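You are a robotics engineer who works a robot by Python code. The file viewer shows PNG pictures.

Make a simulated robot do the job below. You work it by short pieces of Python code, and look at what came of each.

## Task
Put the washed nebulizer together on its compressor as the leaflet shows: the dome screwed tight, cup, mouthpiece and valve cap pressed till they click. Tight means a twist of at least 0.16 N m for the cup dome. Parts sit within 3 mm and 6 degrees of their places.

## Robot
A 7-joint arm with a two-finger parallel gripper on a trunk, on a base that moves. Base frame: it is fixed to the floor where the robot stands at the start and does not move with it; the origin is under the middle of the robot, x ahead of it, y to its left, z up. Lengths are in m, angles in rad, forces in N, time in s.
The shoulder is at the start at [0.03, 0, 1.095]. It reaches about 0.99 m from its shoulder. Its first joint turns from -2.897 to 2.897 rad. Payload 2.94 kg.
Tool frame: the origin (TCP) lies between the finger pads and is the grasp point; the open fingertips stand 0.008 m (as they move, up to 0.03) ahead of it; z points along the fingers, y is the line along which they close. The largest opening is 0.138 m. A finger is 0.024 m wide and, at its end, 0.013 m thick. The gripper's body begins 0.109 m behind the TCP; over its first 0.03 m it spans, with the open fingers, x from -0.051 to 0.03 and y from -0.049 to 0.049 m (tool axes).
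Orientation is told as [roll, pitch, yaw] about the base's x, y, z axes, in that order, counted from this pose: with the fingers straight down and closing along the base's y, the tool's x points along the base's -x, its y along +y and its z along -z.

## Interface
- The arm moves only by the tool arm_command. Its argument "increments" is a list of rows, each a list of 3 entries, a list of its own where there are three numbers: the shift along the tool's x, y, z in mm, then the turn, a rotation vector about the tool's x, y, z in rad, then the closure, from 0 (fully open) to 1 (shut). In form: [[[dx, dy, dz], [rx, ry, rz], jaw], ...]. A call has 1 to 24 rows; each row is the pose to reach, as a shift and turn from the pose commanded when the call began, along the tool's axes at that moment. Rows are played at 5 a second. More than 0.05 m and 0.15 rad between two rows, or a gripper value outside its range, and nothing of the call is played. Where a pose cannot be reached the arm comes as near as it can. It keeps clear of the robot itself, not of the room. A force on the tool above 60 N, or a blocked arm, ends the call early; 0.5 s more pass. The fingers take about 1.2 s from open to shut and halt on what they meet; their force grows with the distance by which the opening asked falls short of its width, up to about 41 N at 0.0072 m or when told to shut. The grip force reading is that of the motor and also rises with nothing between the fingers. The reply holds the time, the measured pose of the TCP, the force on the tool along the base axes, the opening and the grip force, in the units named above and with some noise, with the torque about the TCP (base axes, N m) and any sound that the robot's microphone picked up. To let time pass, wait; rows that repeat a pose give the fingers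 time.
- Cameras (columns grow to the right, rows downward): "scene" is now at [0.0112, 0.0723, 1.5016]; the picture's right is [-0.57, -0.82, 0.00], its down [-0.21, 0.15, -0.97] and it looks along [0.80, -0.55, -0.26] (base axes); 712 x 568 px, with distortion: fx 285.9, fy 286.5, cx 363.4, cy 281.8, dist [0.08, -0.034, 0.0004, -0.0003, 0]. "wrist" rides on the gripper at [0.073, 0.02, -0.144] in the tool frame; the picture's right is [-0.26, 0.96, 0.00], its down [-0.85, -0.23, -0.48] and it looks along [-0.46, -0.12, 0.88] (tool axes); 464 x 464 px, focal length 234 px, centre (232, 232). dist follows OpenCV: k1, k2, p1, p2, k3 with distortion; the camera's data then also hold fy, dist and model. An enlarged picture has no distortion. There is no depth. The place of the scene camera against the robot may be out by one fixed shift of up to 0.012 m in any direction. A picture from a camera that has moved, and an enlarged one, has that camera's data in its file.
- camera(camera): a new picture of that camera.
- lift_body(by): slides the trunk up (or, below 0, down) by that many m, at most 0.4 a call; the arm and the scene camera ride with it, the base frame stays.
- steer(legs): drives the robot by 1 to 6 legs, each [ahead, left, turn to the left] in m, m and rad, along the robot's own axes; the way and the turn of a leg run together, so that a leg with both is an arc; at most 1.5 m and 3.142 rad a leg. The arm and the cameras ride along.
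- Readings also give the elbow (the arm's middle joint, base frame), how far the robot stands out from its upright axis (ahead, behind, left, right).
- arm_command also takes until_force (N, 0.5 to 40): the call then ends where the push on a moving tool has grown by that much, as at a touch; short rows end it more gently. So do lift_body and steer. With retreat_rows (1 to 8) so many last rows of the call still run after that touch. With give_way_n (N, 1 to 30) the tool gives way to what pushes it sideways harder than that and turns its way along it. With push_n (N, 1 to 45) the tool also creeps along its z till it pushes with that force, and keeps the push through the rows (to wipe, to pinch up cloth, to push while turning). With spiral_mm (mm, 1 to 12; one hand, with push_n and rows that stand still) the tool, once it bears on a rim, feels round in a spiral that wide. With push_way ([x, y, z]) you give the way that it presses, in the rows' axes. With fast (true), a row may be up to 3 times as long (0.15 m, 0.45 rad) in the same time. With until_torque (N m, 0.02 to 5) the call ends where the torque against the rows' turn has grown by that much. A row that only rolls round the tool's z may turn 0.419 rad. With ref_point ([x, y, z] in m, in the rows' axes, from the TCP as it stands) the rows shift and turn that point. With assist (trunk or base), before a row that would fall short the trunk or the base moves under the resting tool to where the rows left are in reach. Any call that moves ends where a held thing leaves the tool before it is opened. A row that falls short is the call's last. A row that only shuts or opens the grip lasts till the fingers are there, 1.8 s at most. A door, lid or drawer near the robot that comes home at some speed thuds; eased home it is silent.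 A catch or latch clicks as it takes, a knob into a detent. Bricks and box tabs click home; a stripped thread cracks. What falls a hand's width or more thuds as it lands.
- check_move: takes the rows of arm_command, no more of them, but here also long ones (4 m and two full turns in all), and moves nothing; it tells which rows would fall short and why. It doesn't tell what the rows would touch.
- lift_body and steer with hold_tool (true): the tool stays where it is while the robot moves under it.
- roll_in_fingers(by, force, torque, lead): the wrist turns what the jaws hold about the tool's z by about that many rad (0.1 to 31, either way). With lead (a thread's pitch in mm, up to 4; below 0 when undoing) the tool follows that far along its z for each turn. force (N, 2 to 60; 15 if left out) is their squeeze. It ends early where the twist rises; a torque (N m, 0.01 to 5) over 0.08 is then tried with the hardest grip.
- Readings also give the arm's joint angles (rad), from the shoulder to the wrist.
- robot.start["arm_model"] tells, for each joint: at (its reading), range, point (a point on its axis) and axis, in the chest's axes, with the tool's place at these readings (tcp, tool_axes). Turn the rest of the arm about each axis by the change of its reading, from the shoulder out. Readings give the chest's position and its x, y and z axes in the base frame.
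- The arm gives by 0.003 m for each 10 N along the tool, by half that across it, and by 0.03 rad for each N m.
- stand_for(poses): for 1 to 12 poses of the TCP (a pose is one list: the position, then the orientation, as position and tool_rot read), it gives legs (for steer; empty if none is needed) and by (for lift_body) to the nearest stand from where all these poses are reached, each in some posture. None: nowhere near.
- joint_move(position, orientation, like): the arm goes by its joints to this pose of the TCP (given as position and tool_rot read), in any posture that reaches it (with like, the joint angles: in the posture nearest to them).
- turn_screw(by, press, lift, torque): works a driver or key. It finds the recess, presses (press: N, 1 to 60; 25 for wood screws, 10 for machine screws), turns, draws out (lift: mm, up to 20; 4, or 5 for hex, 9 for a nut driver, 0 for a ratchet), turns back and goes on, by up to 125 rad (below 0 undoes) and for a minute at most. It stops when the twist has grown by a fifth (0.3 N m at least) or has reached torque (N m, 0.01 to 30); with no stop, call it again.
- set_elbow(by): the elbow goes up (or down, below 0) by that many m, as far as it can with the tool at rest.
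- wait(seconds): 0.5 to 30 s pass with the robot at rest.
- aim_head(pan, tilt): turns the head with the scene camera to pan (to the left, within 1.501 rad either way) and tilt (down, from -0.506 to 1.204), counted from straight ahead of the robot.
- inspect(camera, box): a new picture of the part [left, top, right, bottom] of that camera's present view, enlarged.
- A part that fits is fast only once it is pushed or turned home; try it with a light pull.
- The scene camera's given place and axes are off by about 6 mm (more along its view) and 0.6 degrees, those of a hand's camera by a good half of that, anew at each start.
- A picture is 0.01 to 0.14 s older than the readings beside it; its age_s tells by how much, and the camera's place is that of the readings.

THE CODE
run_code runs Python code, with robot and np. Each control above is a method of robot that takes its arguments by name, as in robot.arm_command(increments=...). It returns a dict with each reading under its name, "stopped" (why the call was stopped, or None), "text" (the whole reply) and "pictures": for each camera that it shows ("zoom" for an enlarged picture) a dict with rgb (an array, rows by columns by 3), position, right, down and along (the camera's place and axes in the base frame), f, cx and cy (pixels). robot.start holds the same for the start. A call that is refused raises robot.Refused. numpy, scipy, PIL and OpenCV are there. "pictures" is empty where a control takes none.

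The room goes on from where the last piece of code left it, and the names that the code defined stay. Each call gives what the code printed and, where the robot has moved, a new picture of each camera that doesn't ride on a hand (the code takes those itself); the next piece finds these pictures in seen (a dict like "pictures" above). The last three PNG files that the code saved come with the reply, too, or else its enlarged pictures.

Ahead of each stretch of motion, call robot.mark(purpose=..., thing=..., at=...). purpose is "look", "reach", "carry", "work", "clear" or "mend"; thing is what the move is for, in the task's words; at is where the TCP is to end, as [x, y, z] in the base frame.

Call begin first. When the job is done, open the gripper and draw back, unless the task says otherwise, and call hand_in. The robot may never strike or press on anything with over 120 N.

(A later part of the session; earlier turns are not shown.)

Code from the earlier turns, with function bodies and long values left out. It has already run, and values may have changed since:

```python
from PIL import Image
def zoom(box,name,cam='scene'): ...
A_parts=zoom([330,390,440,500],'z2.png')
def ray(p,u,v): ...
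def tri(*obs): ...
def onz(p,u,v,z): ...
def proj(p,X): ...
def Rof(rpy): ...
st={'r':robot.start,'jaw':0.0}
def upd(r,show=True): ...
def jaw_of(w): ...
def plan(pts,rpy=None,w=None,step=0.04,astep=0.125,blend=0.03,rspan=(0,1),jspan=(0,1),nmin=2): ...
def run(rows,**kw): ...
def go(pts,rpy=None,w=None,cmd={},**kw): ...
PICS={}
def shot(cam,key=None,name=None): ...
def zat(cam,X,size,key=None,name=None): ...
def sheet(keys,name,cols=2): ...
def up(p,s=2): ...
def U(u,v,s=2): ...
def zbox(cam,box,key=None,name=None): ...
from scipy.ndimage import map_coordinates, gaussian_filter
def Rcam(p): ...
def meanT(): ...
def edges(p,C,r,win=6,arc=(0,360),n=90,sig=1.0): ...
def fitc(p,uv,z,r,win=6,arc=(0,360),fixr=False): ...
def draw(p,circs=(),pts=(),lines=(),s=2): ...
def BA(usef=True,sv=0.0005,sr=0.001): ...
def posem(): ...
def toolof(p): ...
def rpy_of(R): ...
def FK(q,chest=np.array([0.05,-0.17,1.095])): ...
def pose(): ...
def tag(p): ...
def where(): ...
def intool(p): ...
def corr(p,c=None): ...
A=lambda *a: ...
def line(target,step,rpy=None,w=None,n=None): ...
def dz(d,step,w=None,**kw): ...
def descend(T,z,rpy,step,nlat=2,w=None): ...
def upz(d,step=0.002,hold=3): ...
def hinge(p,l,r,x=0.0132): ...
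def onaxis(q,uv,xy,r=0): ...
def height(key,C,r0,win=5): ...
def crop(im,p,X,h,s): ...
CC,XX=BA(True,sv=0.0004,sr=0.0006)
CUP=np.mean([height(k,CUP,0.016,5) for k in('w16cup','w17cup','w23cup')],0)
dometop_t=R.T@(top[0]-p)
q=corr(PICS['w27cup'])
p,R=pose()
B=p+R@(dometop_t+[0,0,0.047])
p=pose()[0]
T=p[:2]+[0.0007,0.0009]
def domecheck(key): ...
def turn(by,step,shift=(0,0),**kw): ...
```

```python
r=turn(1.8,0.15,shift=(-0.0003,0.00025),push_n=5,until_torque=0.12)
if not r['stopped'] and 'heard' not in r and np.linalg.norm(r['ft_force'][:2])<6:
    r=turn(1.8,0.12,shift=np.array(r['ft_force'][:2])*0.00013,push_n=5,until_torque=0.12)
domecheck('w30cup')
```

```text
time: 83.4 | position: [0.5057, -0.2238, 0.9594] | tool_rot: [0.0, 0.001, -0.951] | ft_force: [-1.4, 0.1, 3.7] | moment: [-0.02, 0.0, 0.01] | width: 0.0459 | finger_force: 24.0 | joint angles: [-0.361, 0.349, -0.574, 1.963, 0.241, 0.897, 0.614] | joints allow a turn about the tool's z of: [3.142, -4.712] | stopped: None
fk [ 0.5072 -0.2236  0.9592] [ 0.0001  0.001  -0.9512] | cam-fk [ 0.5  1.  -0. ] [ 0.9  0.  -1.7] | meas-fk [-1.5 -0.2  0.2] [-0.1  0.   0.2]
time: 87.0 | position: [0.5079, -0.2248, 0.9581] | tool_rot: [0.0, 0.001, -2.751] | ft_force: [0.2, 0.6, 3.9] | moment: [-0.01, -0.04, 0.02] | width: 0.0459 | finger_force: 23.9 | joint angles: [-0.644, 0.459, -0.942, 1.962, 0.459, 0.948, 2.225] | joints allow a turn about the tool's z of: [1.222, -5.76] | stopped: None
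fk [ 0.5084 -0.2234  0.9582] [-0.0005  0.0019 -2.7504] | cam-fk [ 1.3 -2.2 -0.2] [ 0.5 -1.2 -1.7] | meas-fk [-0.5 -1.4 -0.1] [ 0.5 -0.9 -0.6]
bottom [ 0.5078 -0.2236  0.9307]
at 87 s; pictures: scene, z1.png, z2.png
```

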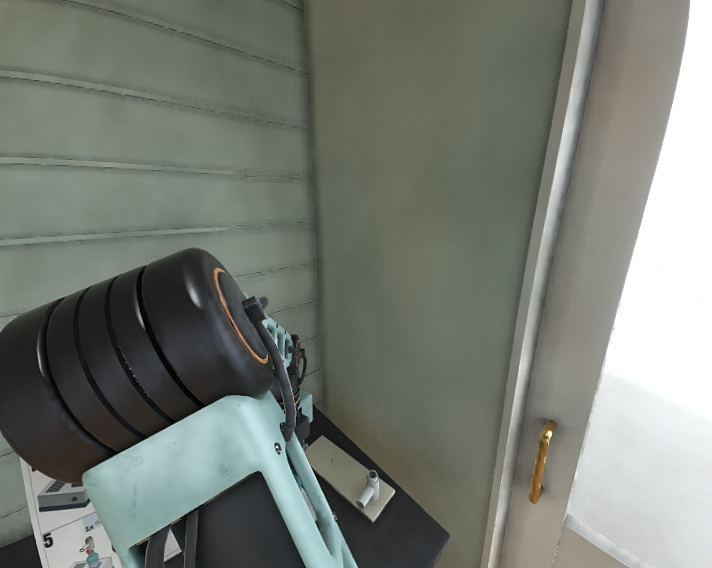

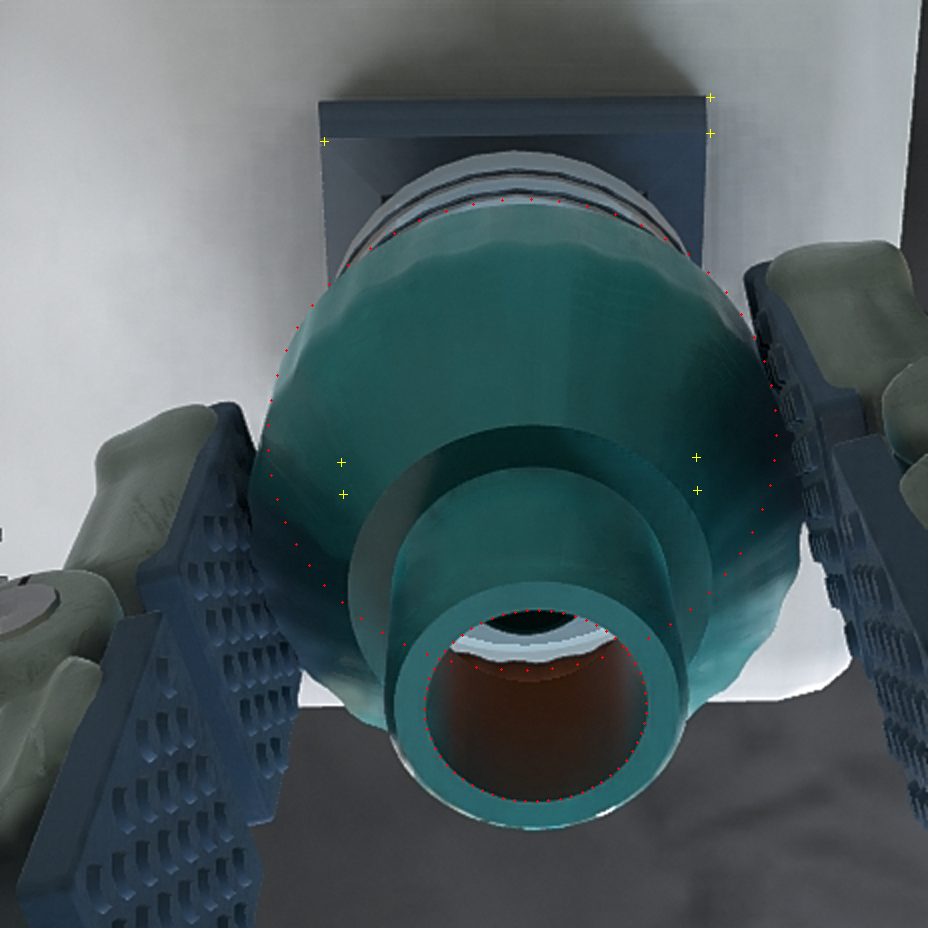

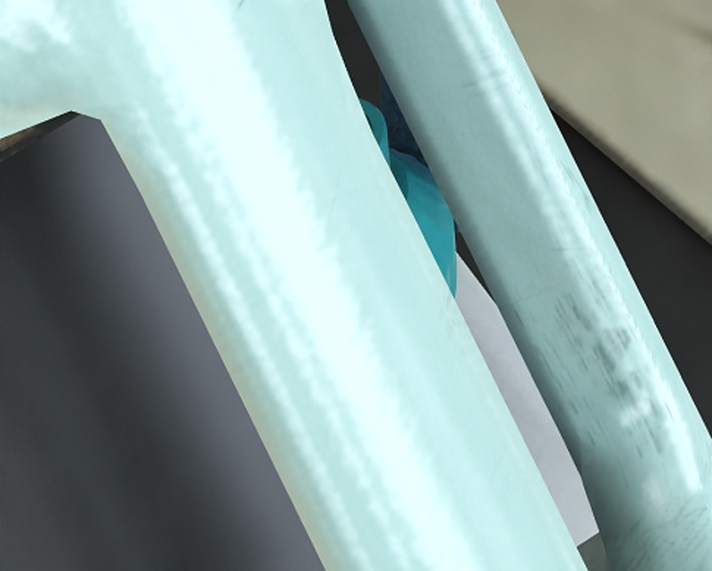

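```python
r=turn(0.75,0.1,push_n=5,until_torque=0.12)
print(st['r']['elbow'])
q=corr(PICS['w17cup'])
print(onaxis(q,U(425,270),CUP[:2],0.02),onaxis(q,U(425,281),CUP[:2],0.0188))
```

```text
time: 89.0 | position: [0.5077, -0.2252, 0.9569] | tool_rot: [-0.001, 0.001, 2.781] | ft_force: [0.8, 0.8, 5.0] | moment: [0.0, 0.03, 0.0] | width: 0.0459 | finger_force: 24.4 | joint angles: [-0.752, 0.55, -1.112, 1.963, 0.592, 1.0, 2.864] | joints allow a turn about the tool's z of: [0.524, -6.283] | stopped: None
fk [ 0.5081 -0.225   0.9573] [-0.001   0.001   2.7776] | cam-fk [ 0.6 -1.9  0.6] [-0.7  1.2  2.1] | meas-fk [-0.4 -0.2 -0.4] [ 0.  -0.   3.4]
[0.2482, -0.0571, 1.3942]
[ 0.4878 -0.2218  0.9276] [ 0.489  -0.2219  0.928 ]
at 89 s; pictures: scene
```

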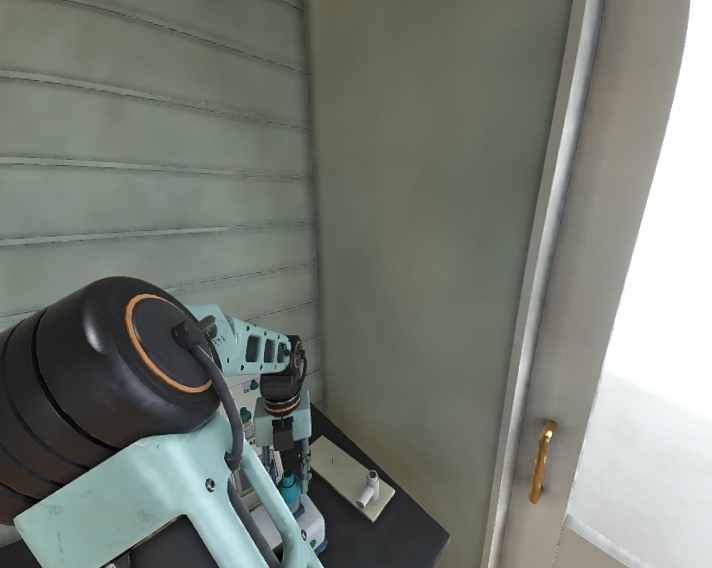

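```python
jo=jaw_of(0.060);jc=jaw_of(0.040)
rows=[[[0,0,0],[0,0,0],jaw_of(0.049)],[[0,0,0],[0,0,0],jo]]
n=11;t=np.arange(1,n+1)/n;s=0.35*t+0.65*(3*t*t-2*t**3)
rows+=[[[0,0,0],[0,0,round(-3.1*a,4)],jo] for a in s]
print(np.diff(np.r_[0,s]).max()*3.1)
robot.mark(purpose='work',thing='dome',at=[CUP[0],CUP[1],0.956])
r=run(rows);p=where()
zbox('wrist',[160,150,330,320],'w31dome')
q=corr(PICS['w31dome']);o=fitc(q,CUP,0.9573+0.0196,0.0079,win=5);print(o)
Image.fromarray(draw(q,[(o[0],o[1])],pts=[XX[k] for k in('s1','s2','s3','s4','s1b','s2b','s4b')])).save('z1.png')
```

```text
0.372652141247183
time: 92.7 | position: [0.5072, -0.2242, 0.9557] | tool_rot: [0.0, -0.004, -0.399] | ft_force: [0.4, -0.1, 0.6] | moment: [0.0, -0.01, -0.01] | width: 0.0596 | finger_force: 0.0 | joint angles: [-0.222, 0.328, -0.403, 1.969, 0.164, 0.873, 0.129] | joints allow a turn about the tool's z of: [3.665, -4.189] | stopped: None
fk [ 0.5074 -0.2229  0.9558] [-0.0007 -0.0031 -0.3961] | cam-fk [ 0.6 -1.1  0.3] [-0.8 -1.2 -4.2] | meas-fk [-0.2 -1.3 -0.1] [ 0.7 -0.9 -2.9]
(array([ 0.5067, -0.2234,  0.9769]), np.float64(0.00788519365375991), array([212.3298, 243.747 ]), 0.021845271327659496)
at 93 s; pictures: scene, z1.png
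```

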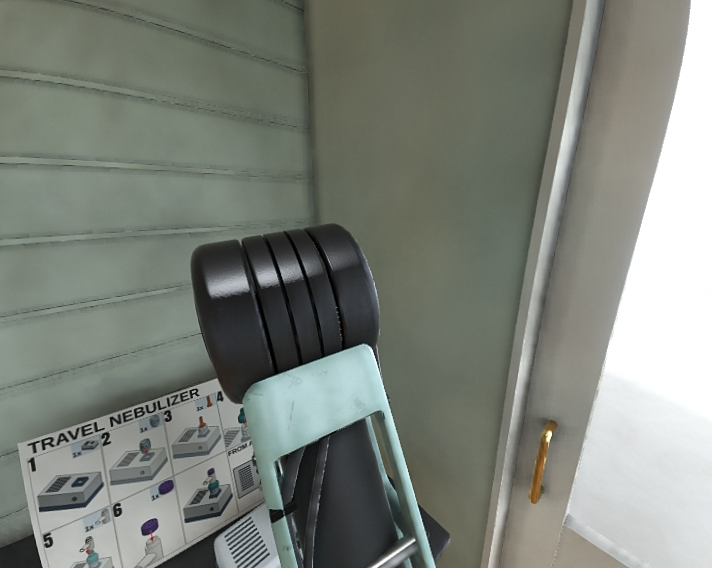

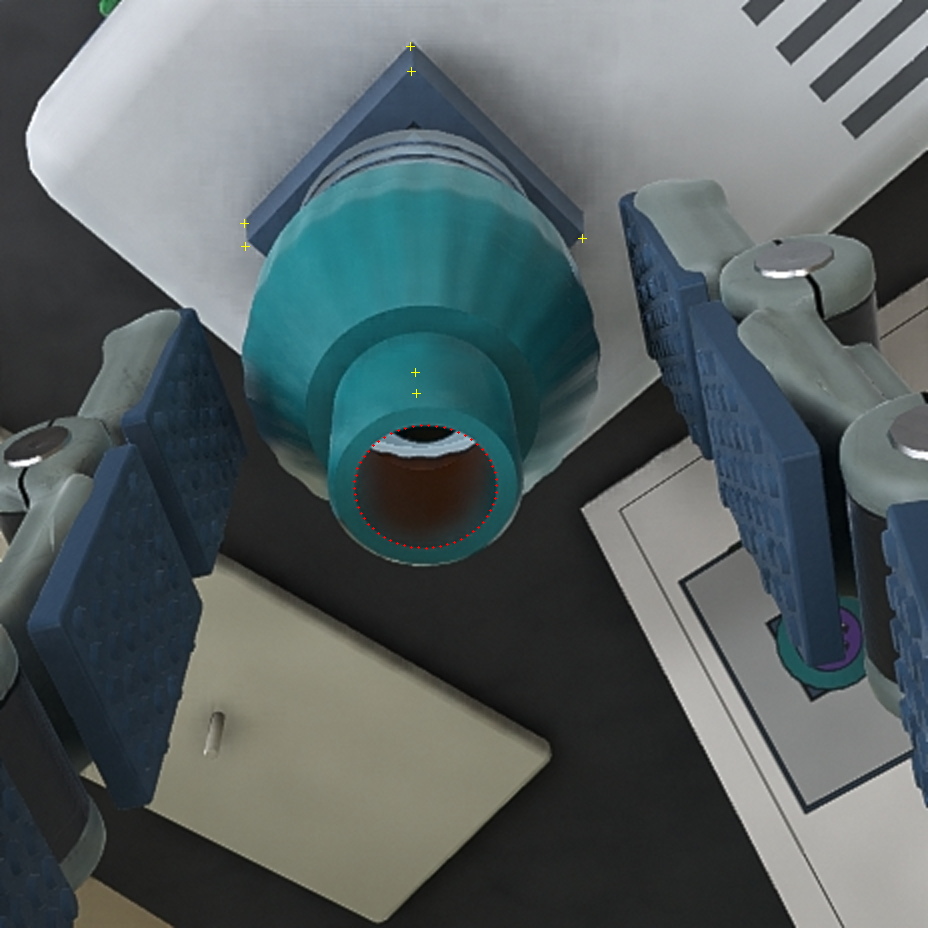

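```python
p=pose()[0]
go([[p[0]-0.0004,p[1]-0.0005,p[2]]],None,0.0395,nmin=4);where()
def turn(by,step,shift=(0,0),**kw):
    n=int(np.ceil(abs(by)/step-1e-6));R=pose()[1];d=R.T@np.r_[shift,0]*1000
    rows=[[(d*min(1,k/3)).round(3).tolist(),[0,0,round(by*k/n,5)],st['jaw']] for k in range(1,n+1)]
    rows+=[rows[-1]]*kw.pop('hold',0)
    r=run(rows,**kw);where();return r
r=st['r']
for i in range(2):
    if r['stopped'] or 'heard' in r or np.linalg.norm(r['ft_force'][:2])>6 or r['moment'][2]>0.07: break
    r=turn(1.2,0.05,shift=np.array(r['ft_force'][:2])*0.00012,push_n=5,until_torque=0.1)
domecheck('w32cup')
```

```text
time: 94.3 | position: [0.5068, -0.2247, 0.9557] | tool_rot: [0.001, -0.006, -0.399] | ft_force: [1.6, 1.4, 0.9] | moment: [0.05, 0.0, -0.01] | width: 0.0465 | finger_force: 34.2 | joint angles: [-0.218, 0.325, -0.403, 1.972, 0.166, 0.871, 0.126] | joints allow a turn about the tool's z of: [3.665, -4.189] | stopped: None
fk [ 0.5069 -0.2242  0.9562] [ 0.0022 -0.0044 -0.3988] | cam-fk [-0.1 -1.2  1.1] [-1.9 -1.1  0.9] | meas-fk [-0.1 -0.5 -0.5] [-1.2 -1.6 -0.2]
time: 99.5 | position: [0.5073, -0.2248, 0.9561] | tool_rot: [0.0, 0.003, -1.6] | ft_force: [0.5, 1.3, 4.7] | moment: [0.0, 0.02, 0.0] | width: 0.0465 | finger_force: 34.0 | joint angles: [-0.4, 0.367, -0.627, 1.967, 0.276, 0.892, 1.229] | joints allow a turn about the tool's z of: [2.443, -5.411] | stopped: None
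fk [ 0.5072 -0.2248  0.9551] [-0.      0.0015 -1.5996] | cam-fk [2.1 0.3 1.2] [1.3 0.2 0.2] | meas-fk [0.1 0.  1. ] [ 0.   1.5 -0.4]
time: 104.7 | position: [0.5065, -0.2245, 0.9539] | tool_rot: [-0.003, -0.002, -2.805] | ft_force: [-1.4, 1.4, 5.7] | moment: [-0.03, -0.01, 0.01] | width: 0.0465 | finger_force: 34.7 | joint angles: [-0.597, 0.443, -0.881, 1.965, 0.426, 0.93, 2.306] | joints allow a turn about the tool's z of: [1.222, -5.76] | stopped: None
fk [ 0.5078 -0.2244  0.9546] [-0.0011 -0.0007 -2.805 ] | cam-fk [ 0.6 -2.1  0.3] [-1.4 -0.6 -0.8] | meas-fk [-1.3 -0.1 -0.7] [-1.9 -1.3  0. ]
bottom [ 0.5071 -0.2246  0.9272]
at 105 s; pictures: scene, z1.png, z2.png
```

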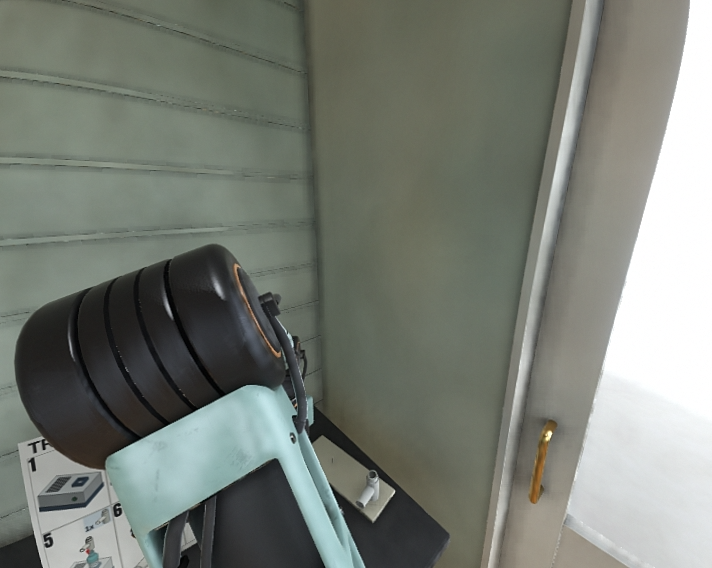

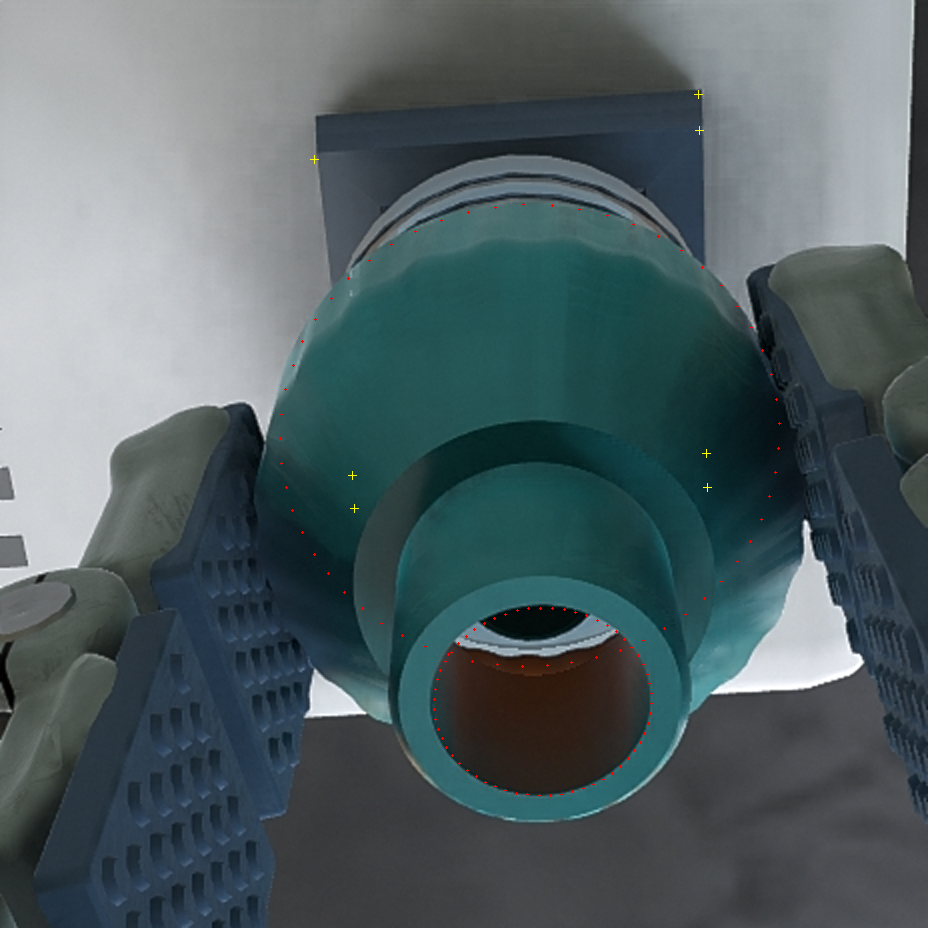

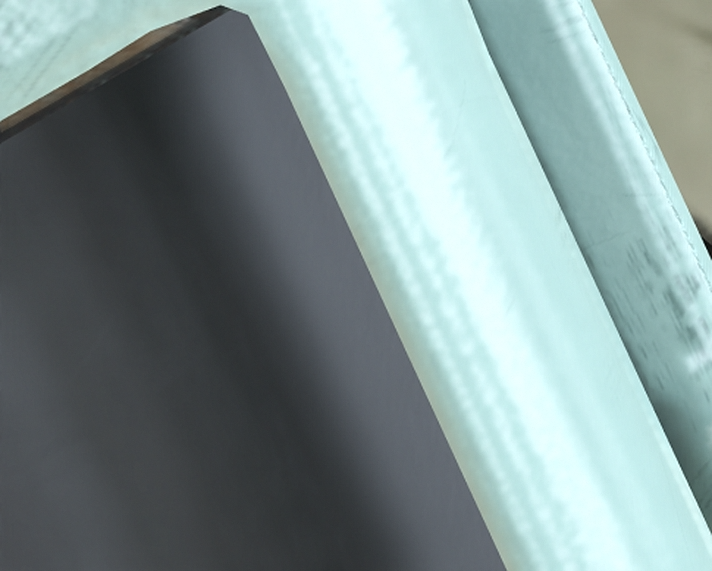

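```python
r=turn(0.72,0.06,shift=np.array(r['ft_force'][:2])*0.00012,push_n=5,until_torque=0.1)
```

```text
time: 107.4 | position: [0.5064, -0.2243, 0.9535] | tool_rot: [0.001, 0.0, 2.767] | ft_force: [0.3, 0.2, 3.9] | moment: [0.02, 0.04, 0.11] | width: 0.0459 | finger_force: 34.7 | joint angles: [-0.712, 0.517, -1.045, 1.969, 0.545, 0.969, 2.918] | joints allow a turn about the tool's z of: [0.524, -6.283] | stopped: None
fk [ 0.5073 -0.2244  0.9539] [0.0002 0.0005 2.7646] | cam-fk [ 0.4 -0.9  1.1] [-1.9  0.2 -1.7] | meas-fk [-0.9  0.1 -0.4] [ 0.8 -0.5  2.4]
at 107 s; pictures: scene
```

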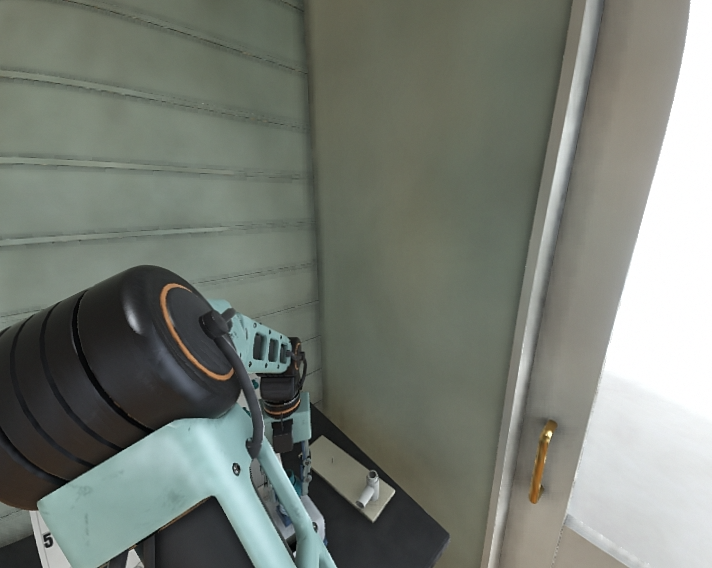

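```python
rr=robot.camera(camera='wrist');print(rr['text'],list(rr))
domecheck('w33cup')
r=turn(0.08,0.02,push_n=5,until_torque=0.15,hold=2)
domecheck('w34cup')
sheet([draw(corr(PICS[k]),pts=[XX[n] for n in('s1','s2','s3','s4','s1b','s2b','s4b')]) for k in('w33cup','w34cup')],'z1.png')
```

```text
taken ['stopped', 'text', 'taken', 'pictures']
bottom [ 0.5067 -0.2241  0.9265]
time: 108.8 | position: [0.5064, -0.2243, 0.9534] | tool_rot: [0.0, 0.002, 2.684] | ft_force: [-0.5, 0.3, 5.3] | mean force: [-0.34, 1.15, 5.22] | moment: [0.0, 0.0, 0.04] | width: 0.0459 | finger_force: 34.5 | joint angles: [-0.724, 0.527, -1.065, 1.969, 0.559, 0.976, 2.986] | joints allow a turn about the tool's z of: [0.524, -6.283] | stopped: None
fk [ 0.5071 -0.225   0.9543] [0.0008 0.0006 2.6834] | cam-fk [ 0.9 -1.3  1.9] [-1.3  0.   0.7] | meas-fk [-0.7  0.7 -0.9] [-0.8  1.4  0.6]
bottom [ 0.5065 -0.2246  0.9268]
at 109 s; pictures: scene, z2.png, z1.png
```

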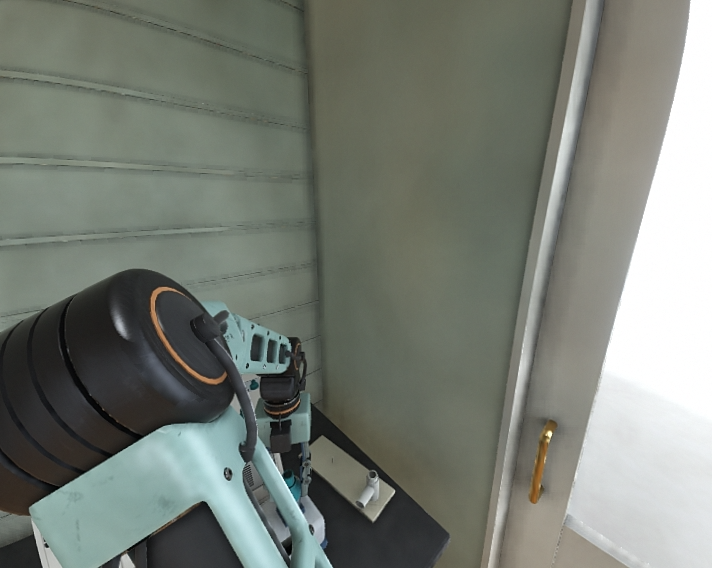

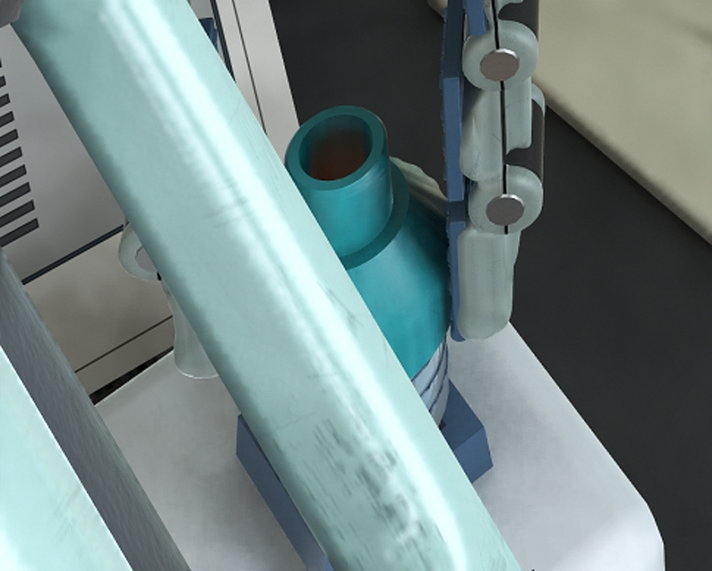

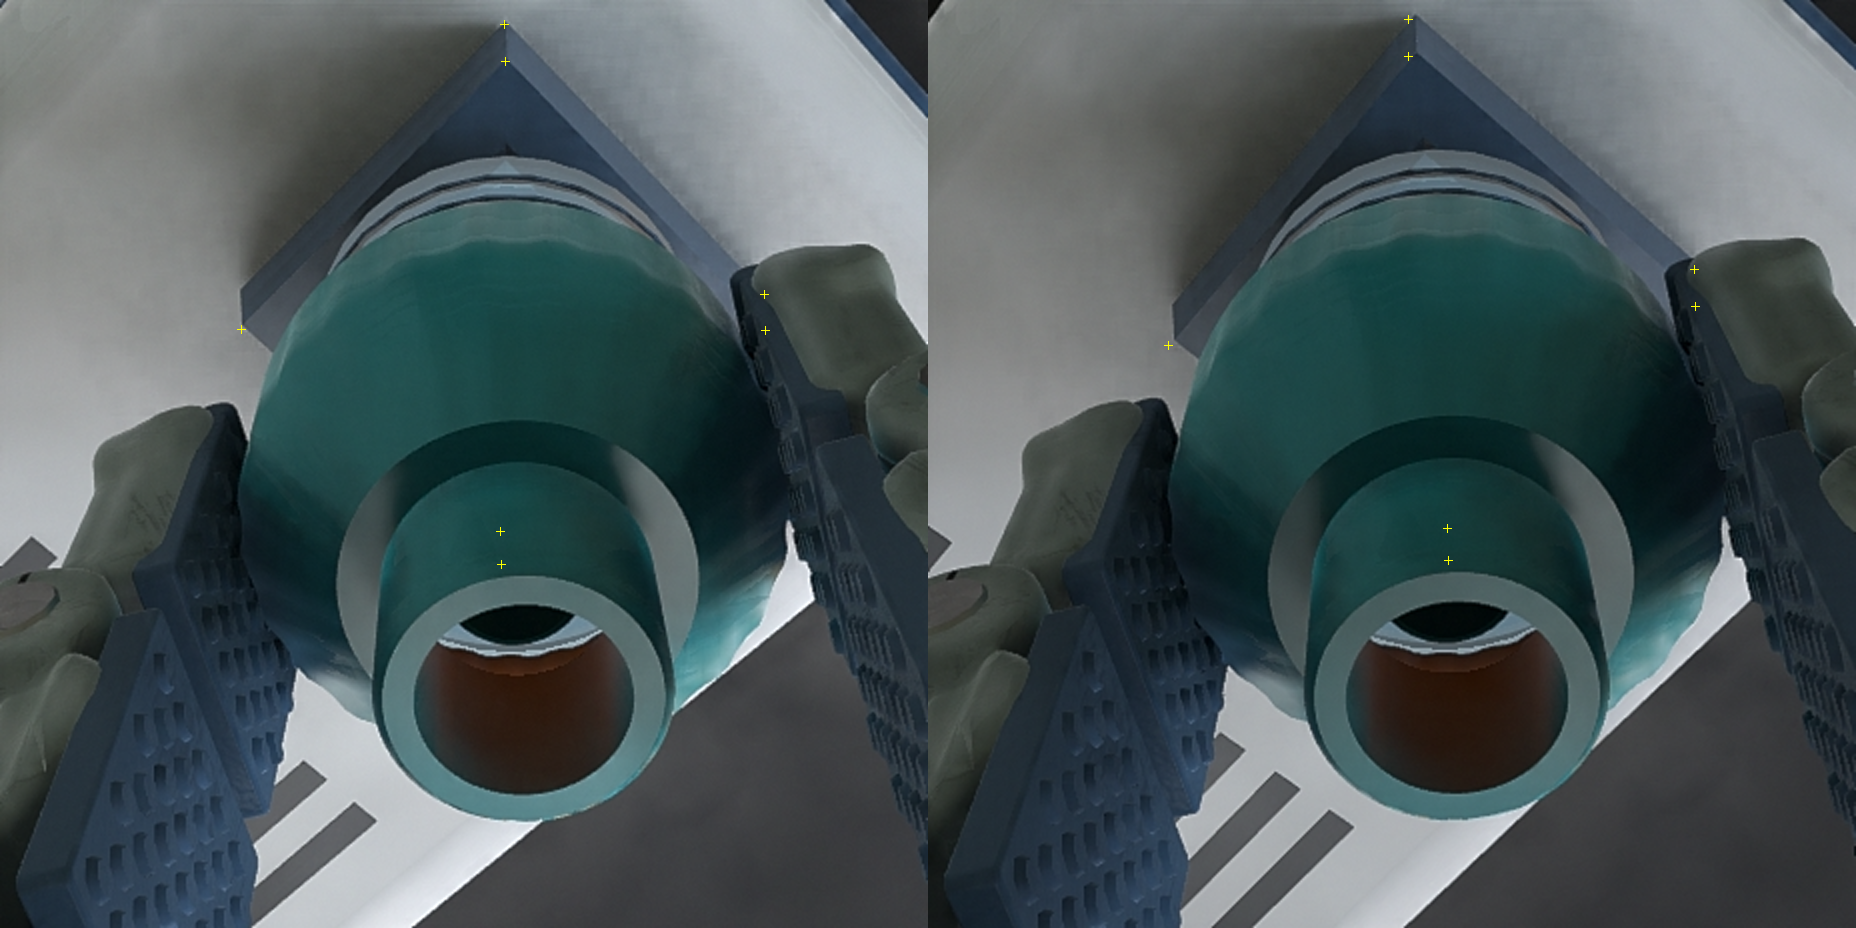

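```python
rows=[[[0,0,0],[0,0,0],jaw_of(0.049)],[[0,0,0],[0,0,0],jo]]
rows+=[[[0,0,-1.0*min(1,a*3)],[0,0,round(-3.1*a,4)],jo] for a in s]
r=run(rows);p=where()
zbox('wrist',[160,150,330,320],'w35dome')
DT=height('w35dome',np.r_[CUP[:2],0.9748],0.0079,6);print(DT)
q=corr(PICS['w35dome']);o=fitc(q,CUP,0.9748,0.0079,win=6);print(o)
off=(o[0]-p)[:2];assert np.linalg.norm(off)<0.003 and 'heard' not in r
go([[*(p[:2]+0.8*off),p[2]]],None,0.0395,nmin=4);where()
r=turn(1.0,0.045,shift=np.array(st['r']['ft_force'][:2])*0.00012,push_n=5,until_torque=0.13)
domecheck('w36cup')
```

```text
time: 112.5 | position: [0.5077, -0.2255, 0.9531] | tool_rot: [-0.006, 0.0, -0.501] | ft_force: [-0.4, -0.2, -0.3] | moment: [0.01, 0.01, 0.0] | width: 0.0603 | finger_force: 0.1 | joint angles: [-0.223, 0.337, -0.407, 1.965, 0.166, 0.873, 0.232] | joints allow a turn about the tool's z of: [3.491, -3.491] | stopped: None
fk [ 0.5081 -0.2243  0.9535] [-0.0045 -0.0007 -0.5027] | cam-fk [ 0.5 -0.7  0.2] [-1.7 -0.8 -1.8] | meas-fk [-0.4 -1.2 -0.4] [-1.5  0.7  1.7]
[ 0.5074 -0.2241  0.9758]
(array([ 0.5079, -0.2245,  0.9748]), np.float64(0.00796386788375635), array([214.2786, 245.0488]), 0.025205042658236684)
time: 114.3 | position: [0.5075, -0.2255, 0.9531] | tool_rot: [-0.004, 0.0, -0.501] | ft_force: [0.7, 0.4, 0.2] | moment: [0.02, 0.01, 0.01] | width: 0.0463 | finger_force: 39.0 | joint angles: [-0.222, 0.337, -0.405, 1.967, 0.168, 0.873, 0.229] | joints allow a turn about the tool's z of: [3.491, -3.491] | stopped: None
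fk [ 0.5073 -0.2234  0.9529] [-0.0031  0.002  -0.5003] | cam-fk [ 1.1 -1.7  1. ] [-1.5 -3.9 -3.5] | meas-fk [ 0.2 -2.1  0.2] [-0.9 -2.  -0.7]
time: 115.5 | position: [0.5075, -0.2254, 0.9531] | tool_rot: [-0.005, 0.002, -0.581] | ft_force: [0.4, 0.0, 1.2] | moment: [0.02, -0.04, -0.03] | width: 0.0463 | finger_force: 38.9 | joint angles: [-0.236, 0.339, -0.421, 1.967, 0.171, 0.873, 0.305] | joints allow a turn about the tool's z of: [3.491, -4.363] | stopped in row 3: the torque grew by the amount asked; the commanded pose is now the measured one | stopped: stopped in row 3: the torque grew by the amount asked; the commanded pose is now the measured one
fk [ 0.5073 -0.224   0.9528] [-0.0062  0.     -0.5793] | cam-fk [ 0.7 -0.3  0.3] [ 0.4  1.  -1.6] | meas-fk [ 0.2 -1.4  0.3] [ 1.2  2.  -1.7]
bottom [ 0.5077 -0.2246  0.9254]
at 116 s; pictures: scene, z1.png, z2.png
```

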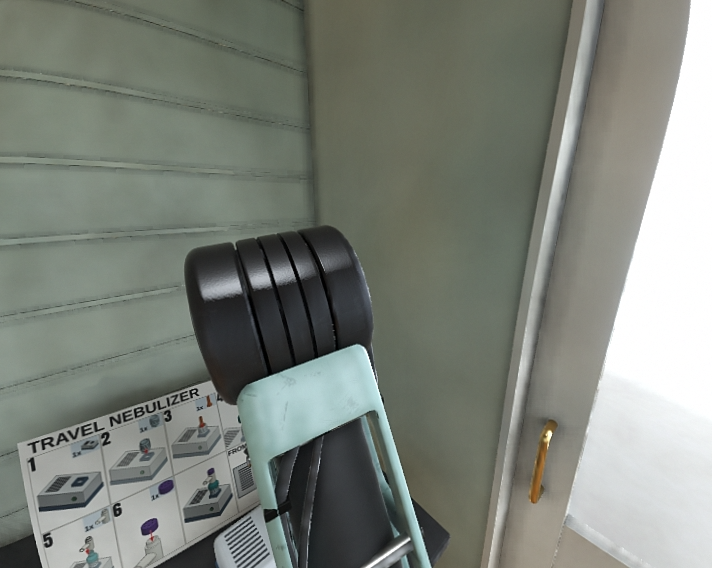

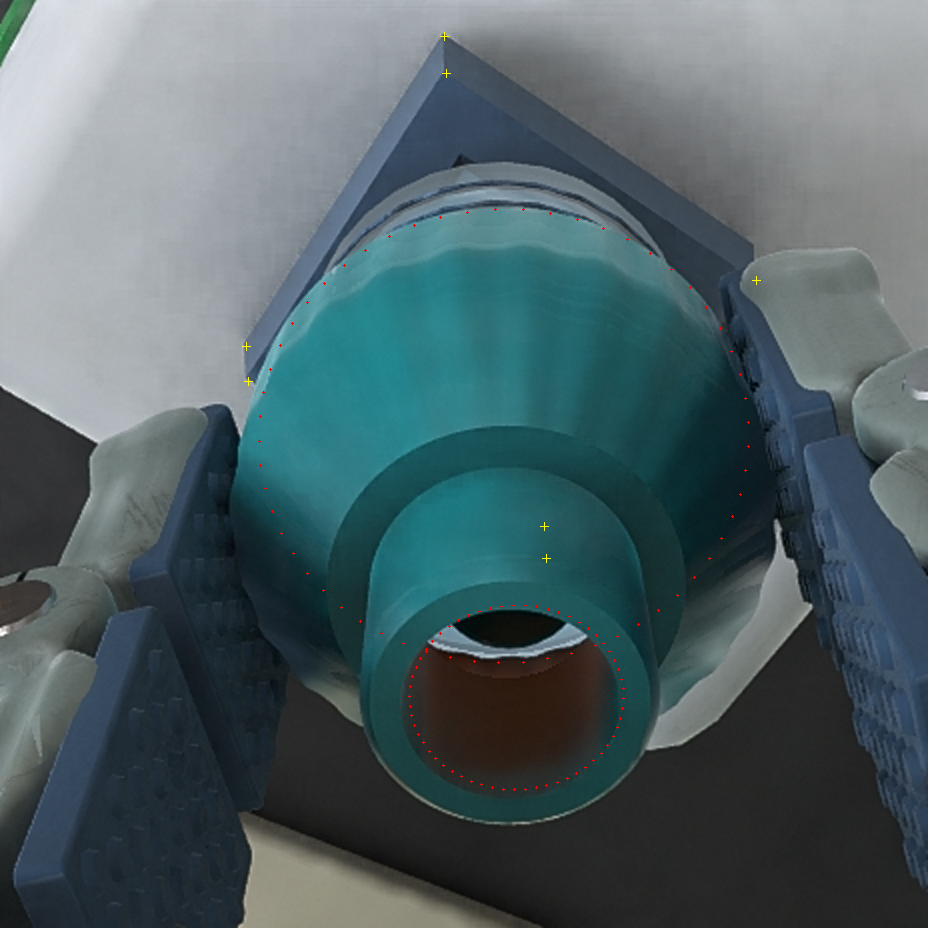

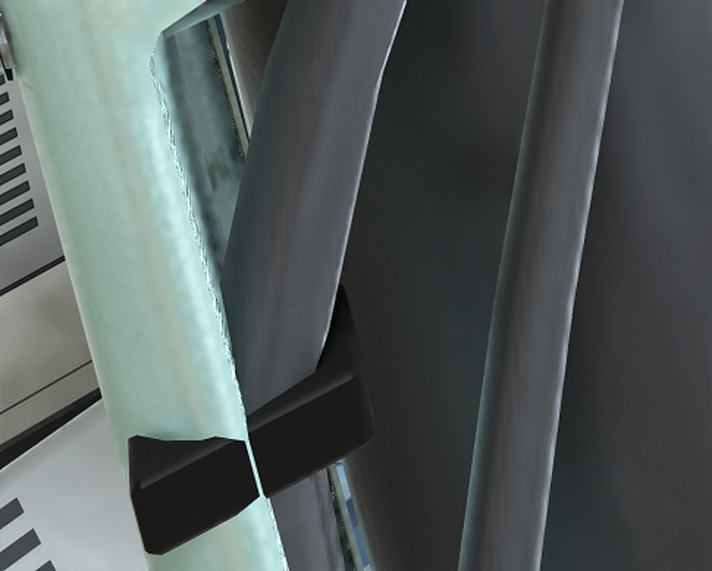

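```python
r=turn(0.6,0.025,push_n=6,until_torque=0.24)
domecheck('w37cup')
```

```text
time: 119.3 | position: [0.5074, -0.2254, 0.953] | tool_rot: [-0.007, 0.001, -0.725] | ft_force: [0.8, 0.7, 0.0] | moment: [0.04, -0.03, 0.04] | width: 0.0463 | finger_force: 39.5 | joint angles: [-0.257, 0.342, -0.447, 1.965, 0.182, 0.878, 0.442] | joints allow a turn about the tool's z of: [3.316, -4.538] | stopped in row 7: the torque grew by the amount asked; the commanded pose is now the measured one | stopped: stopped in row 7: the torque grew by the amount asked; the commanded pose is now the measured one
fk [ 0.5073 -0.2243  0.9526] [-0.007   0.0001 -0.7267] | cam-fk [1.4 0.3 0.7] [-1.3 -1.5 -0.9] | meas-fk [ 0.1 -1.1  0.4] [-0.   0.9  1.7]
bottom [ 0.5076 -0.225   0.9251]
at 119 s; pictures: scene, z1.png, z2.png
```

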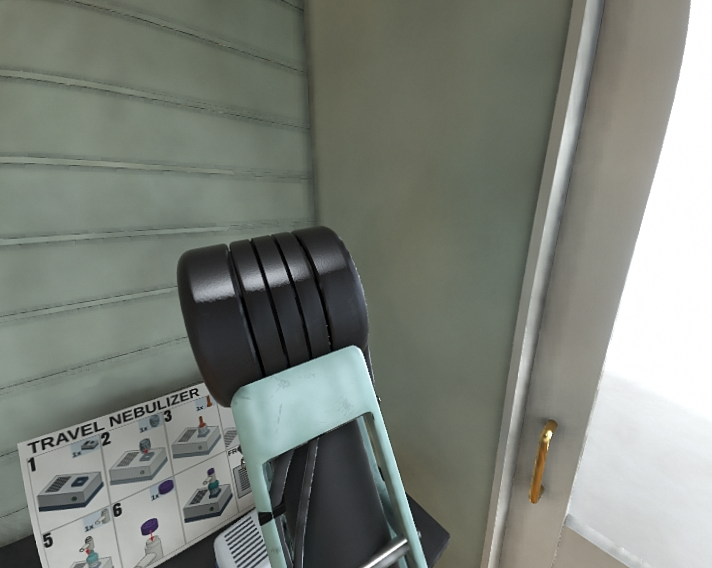

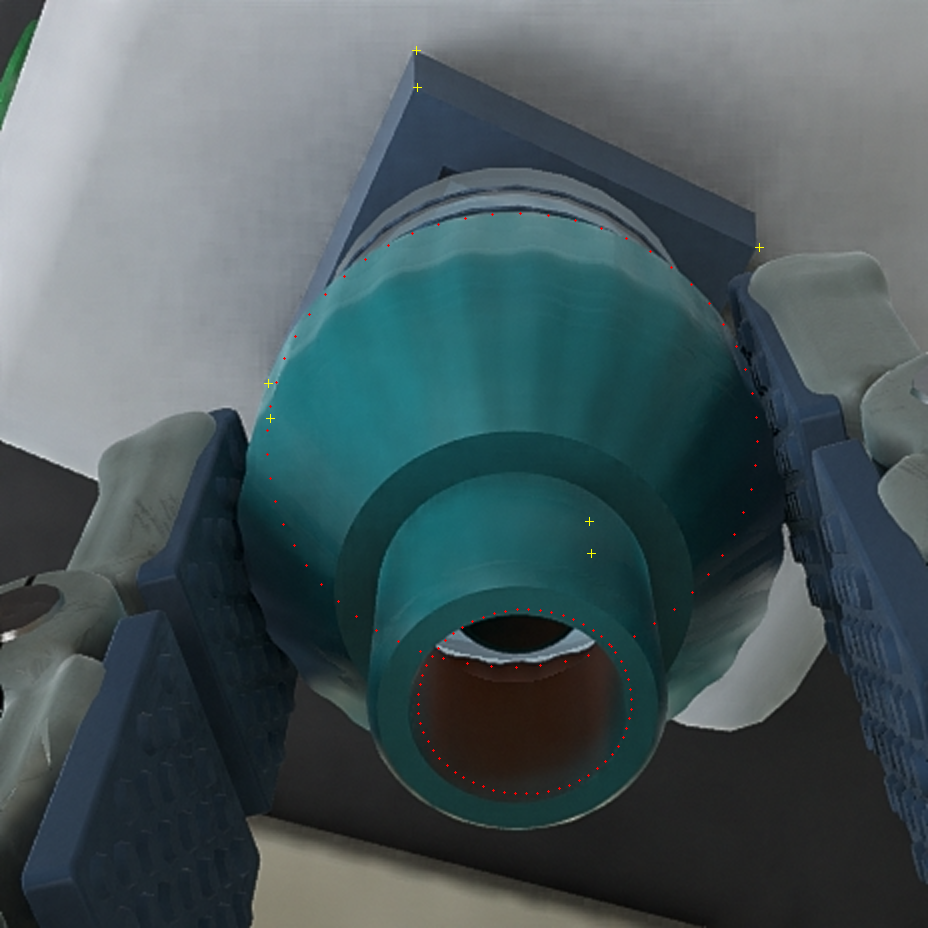

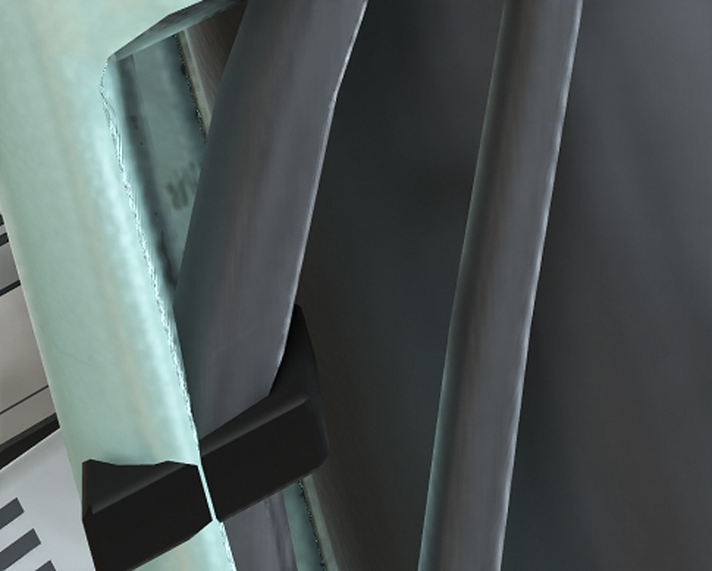

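```python
M=XX['mouth'].copy()
sp,e=tri((corr(PICS['W0b']),245,124),(corr(PICS['w1parts']),223.5,67),(corr(PICS['w2mouth']),344,131));print(sp,e,np.degrees(np.arctan2(*(sp-M)[[1,0]])))
q=corr(PICS['w2mouth']);o=fitc(q,M,M[2],0.008,win=4);print(o)
sp2=onz(q,344,131,sp[2]);print(sp2,np.degrees(np.arctan2(*(sp2-o[0])[[1,0]])))
mp=[(0.8753,0.008),(0.8735,0.0113),(0.868,0.014),(0.811,0.014)]
cs=[(np.r_[M[:2],z],r) for z,r in mp]
qa=dict(A_parts);dd=np.array([489,263])-proj(qa,M)[0];qa['cx']+=dd[0];qa['cy']+=dd[1]
Mc=(M+sp)/2-[0,0,0.02]
sheet([crop(draw(qa,cs,pts=[sp],s=4),qa,Mc,350,4),crop(draw(corr(PICS['W0b']),cs,pts=[sp],s=4),corr(PICS['W0b']),Mc,350,4)],'z1.png')
Image.fromarray(draw(q,cs,pts=[sp],lines=[[np.r_[M[:2],0.845],sp]])).save('z2.png')
```

```text
[ 0.4553 -0.3579  0.8536] [0.00015628887715356488, 0.0006030164725620475, 0.0006002636556162905] 115.77172517041733
(array([ 0.4805, -0.4103,  0.8753]), np.float64(0.00841599706682819), array([122.4195, 294.1041]), 0.024525484853145547)
[ 0.4547 -0.358   0.8536] 116.30531170012206
at 119 s; pictures: z1.png, z2.png
```

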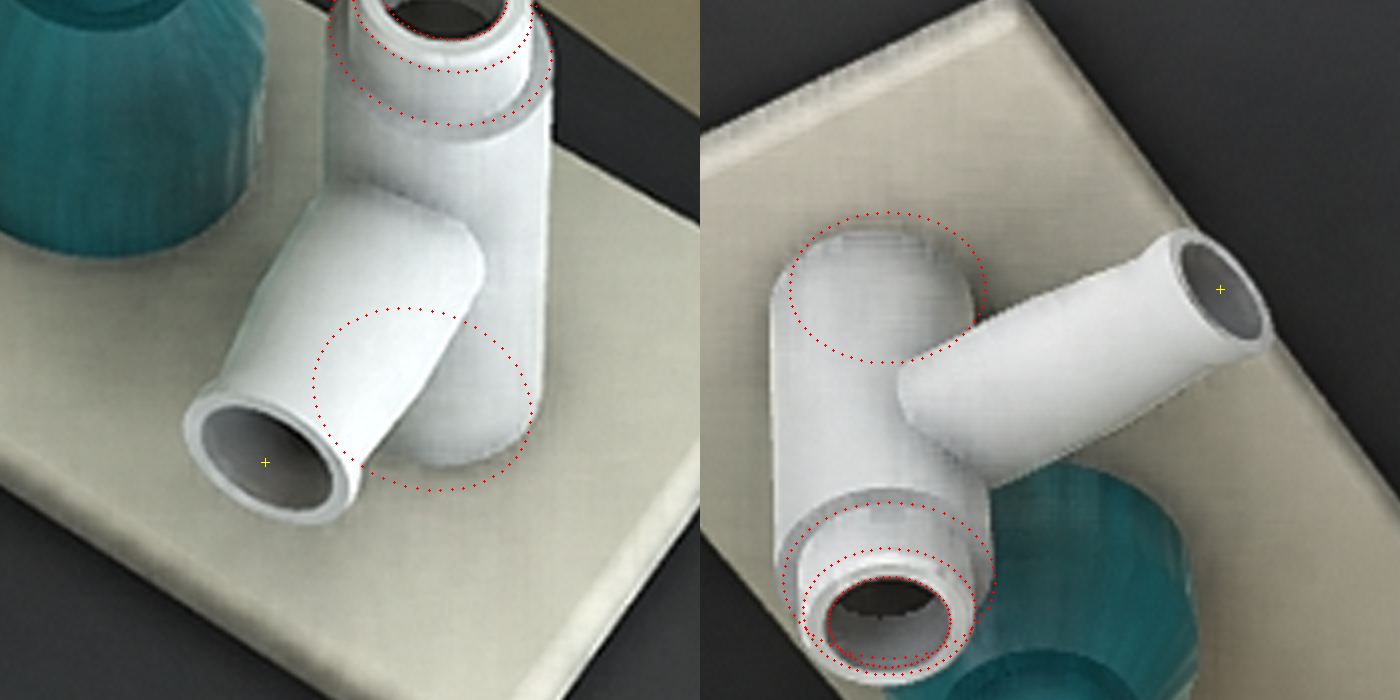

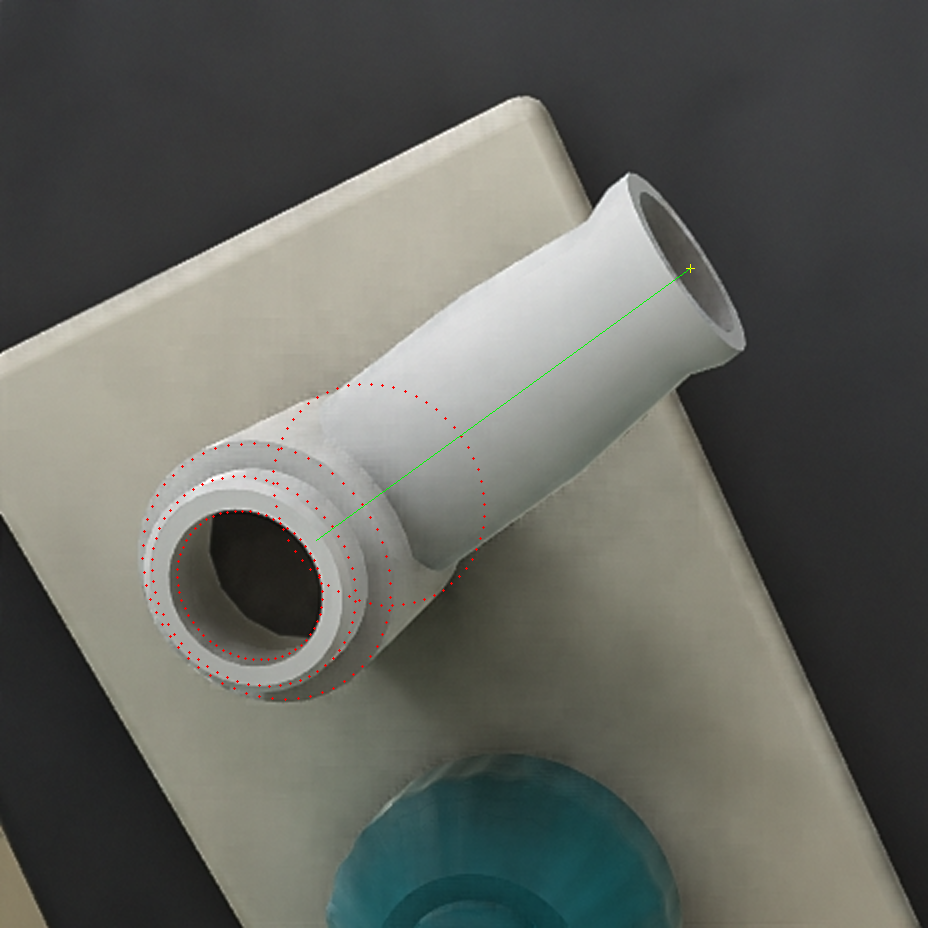

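```python
def frame(ax):
    ax=ax/np.linalg.norm(ax);e1=np.cross([0,1,0],ax);e1/=np.linalg.norm(e1);return e1,np.cross(ax,e1),ax
def ring(C,ax,r,a): 
    e1,e2,_=frame(ax);return C+r*(np.outer(np.cos(a),e1)+np.outer(np.sin(a),e2))
def sil(q,top,ax,r,ds,side):
    ax=ax/np.linalg.norm(ax);v=q['position']-top;v=v-ax*(v@ax);L=np.linalg.norm(v);v/=L;w=np.cross(ax,v)
    c=r/L;off=r*(c*v+side*np.sqrt(1-c*c)*w);return np.array([top-ax*d+off for d in ds])
def snap(q,uv,nn,win,sig=0.8):
    im=gaussian_filter(q['rgb'].astype(float),(sig,sig,0));s=np.arange(-win,win+.01,0.1);out=[]
    for a,m in zip(uv,nn):
        xy=a+s[:,None]*m/np.linalg.norm(m)
        v=np.array([map_coordinates(im[...,k],[xy[:,1],xy[:,0]],order=1) for k in range(3)])
        g=gaussian_filter(np.linalg.norm(np.gradient(v,axis=1),axis=0),5);out.append(xy[g.argmax()])
    return np.array(out)
def mlines(q,top,ax,Lb=0.064):
    a=np.linspace(0,2*np.pi,50)
    return [ring(top,ax,0.0084,a),ring(top-ax*0.010,ax,0.014,a),ring(top-ax*Lb,ax,0.014,a),sil(q,top,ax,0.014,[0.01,Lb],1),sil(q,top,ax,0.014,[0.01,Lb],-1)]
sd=np.array([np.cos(np.radians(116)),np.sin(np.radians(116)),0]);ax=np.array([0,0,1.])+0.044*sd;ax/=np.linalg.norm(ax)
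M=np.array([0.4804,-0.4100,0.8755])
shot('scene');zat('scene',M-[0,0,0.03],0.13,'s37mouth')
ims=[]
for k,sc in(('W0b',4),('w1parts',4),('w26',7),('w2mouth',2)):
    q=corr(PICS[k]);im=draw(q,lines=mlines(q,M,ax),s=sc);ims.append(crop(im,q,M-ax*0.035,300,sc))
sheet(ims,'z1.png');Image.fromarray(PICS['s37mouth']['rgb']).save('z2.png')
```

```text
at 119 s; pictures: z1.png, z2.png
```

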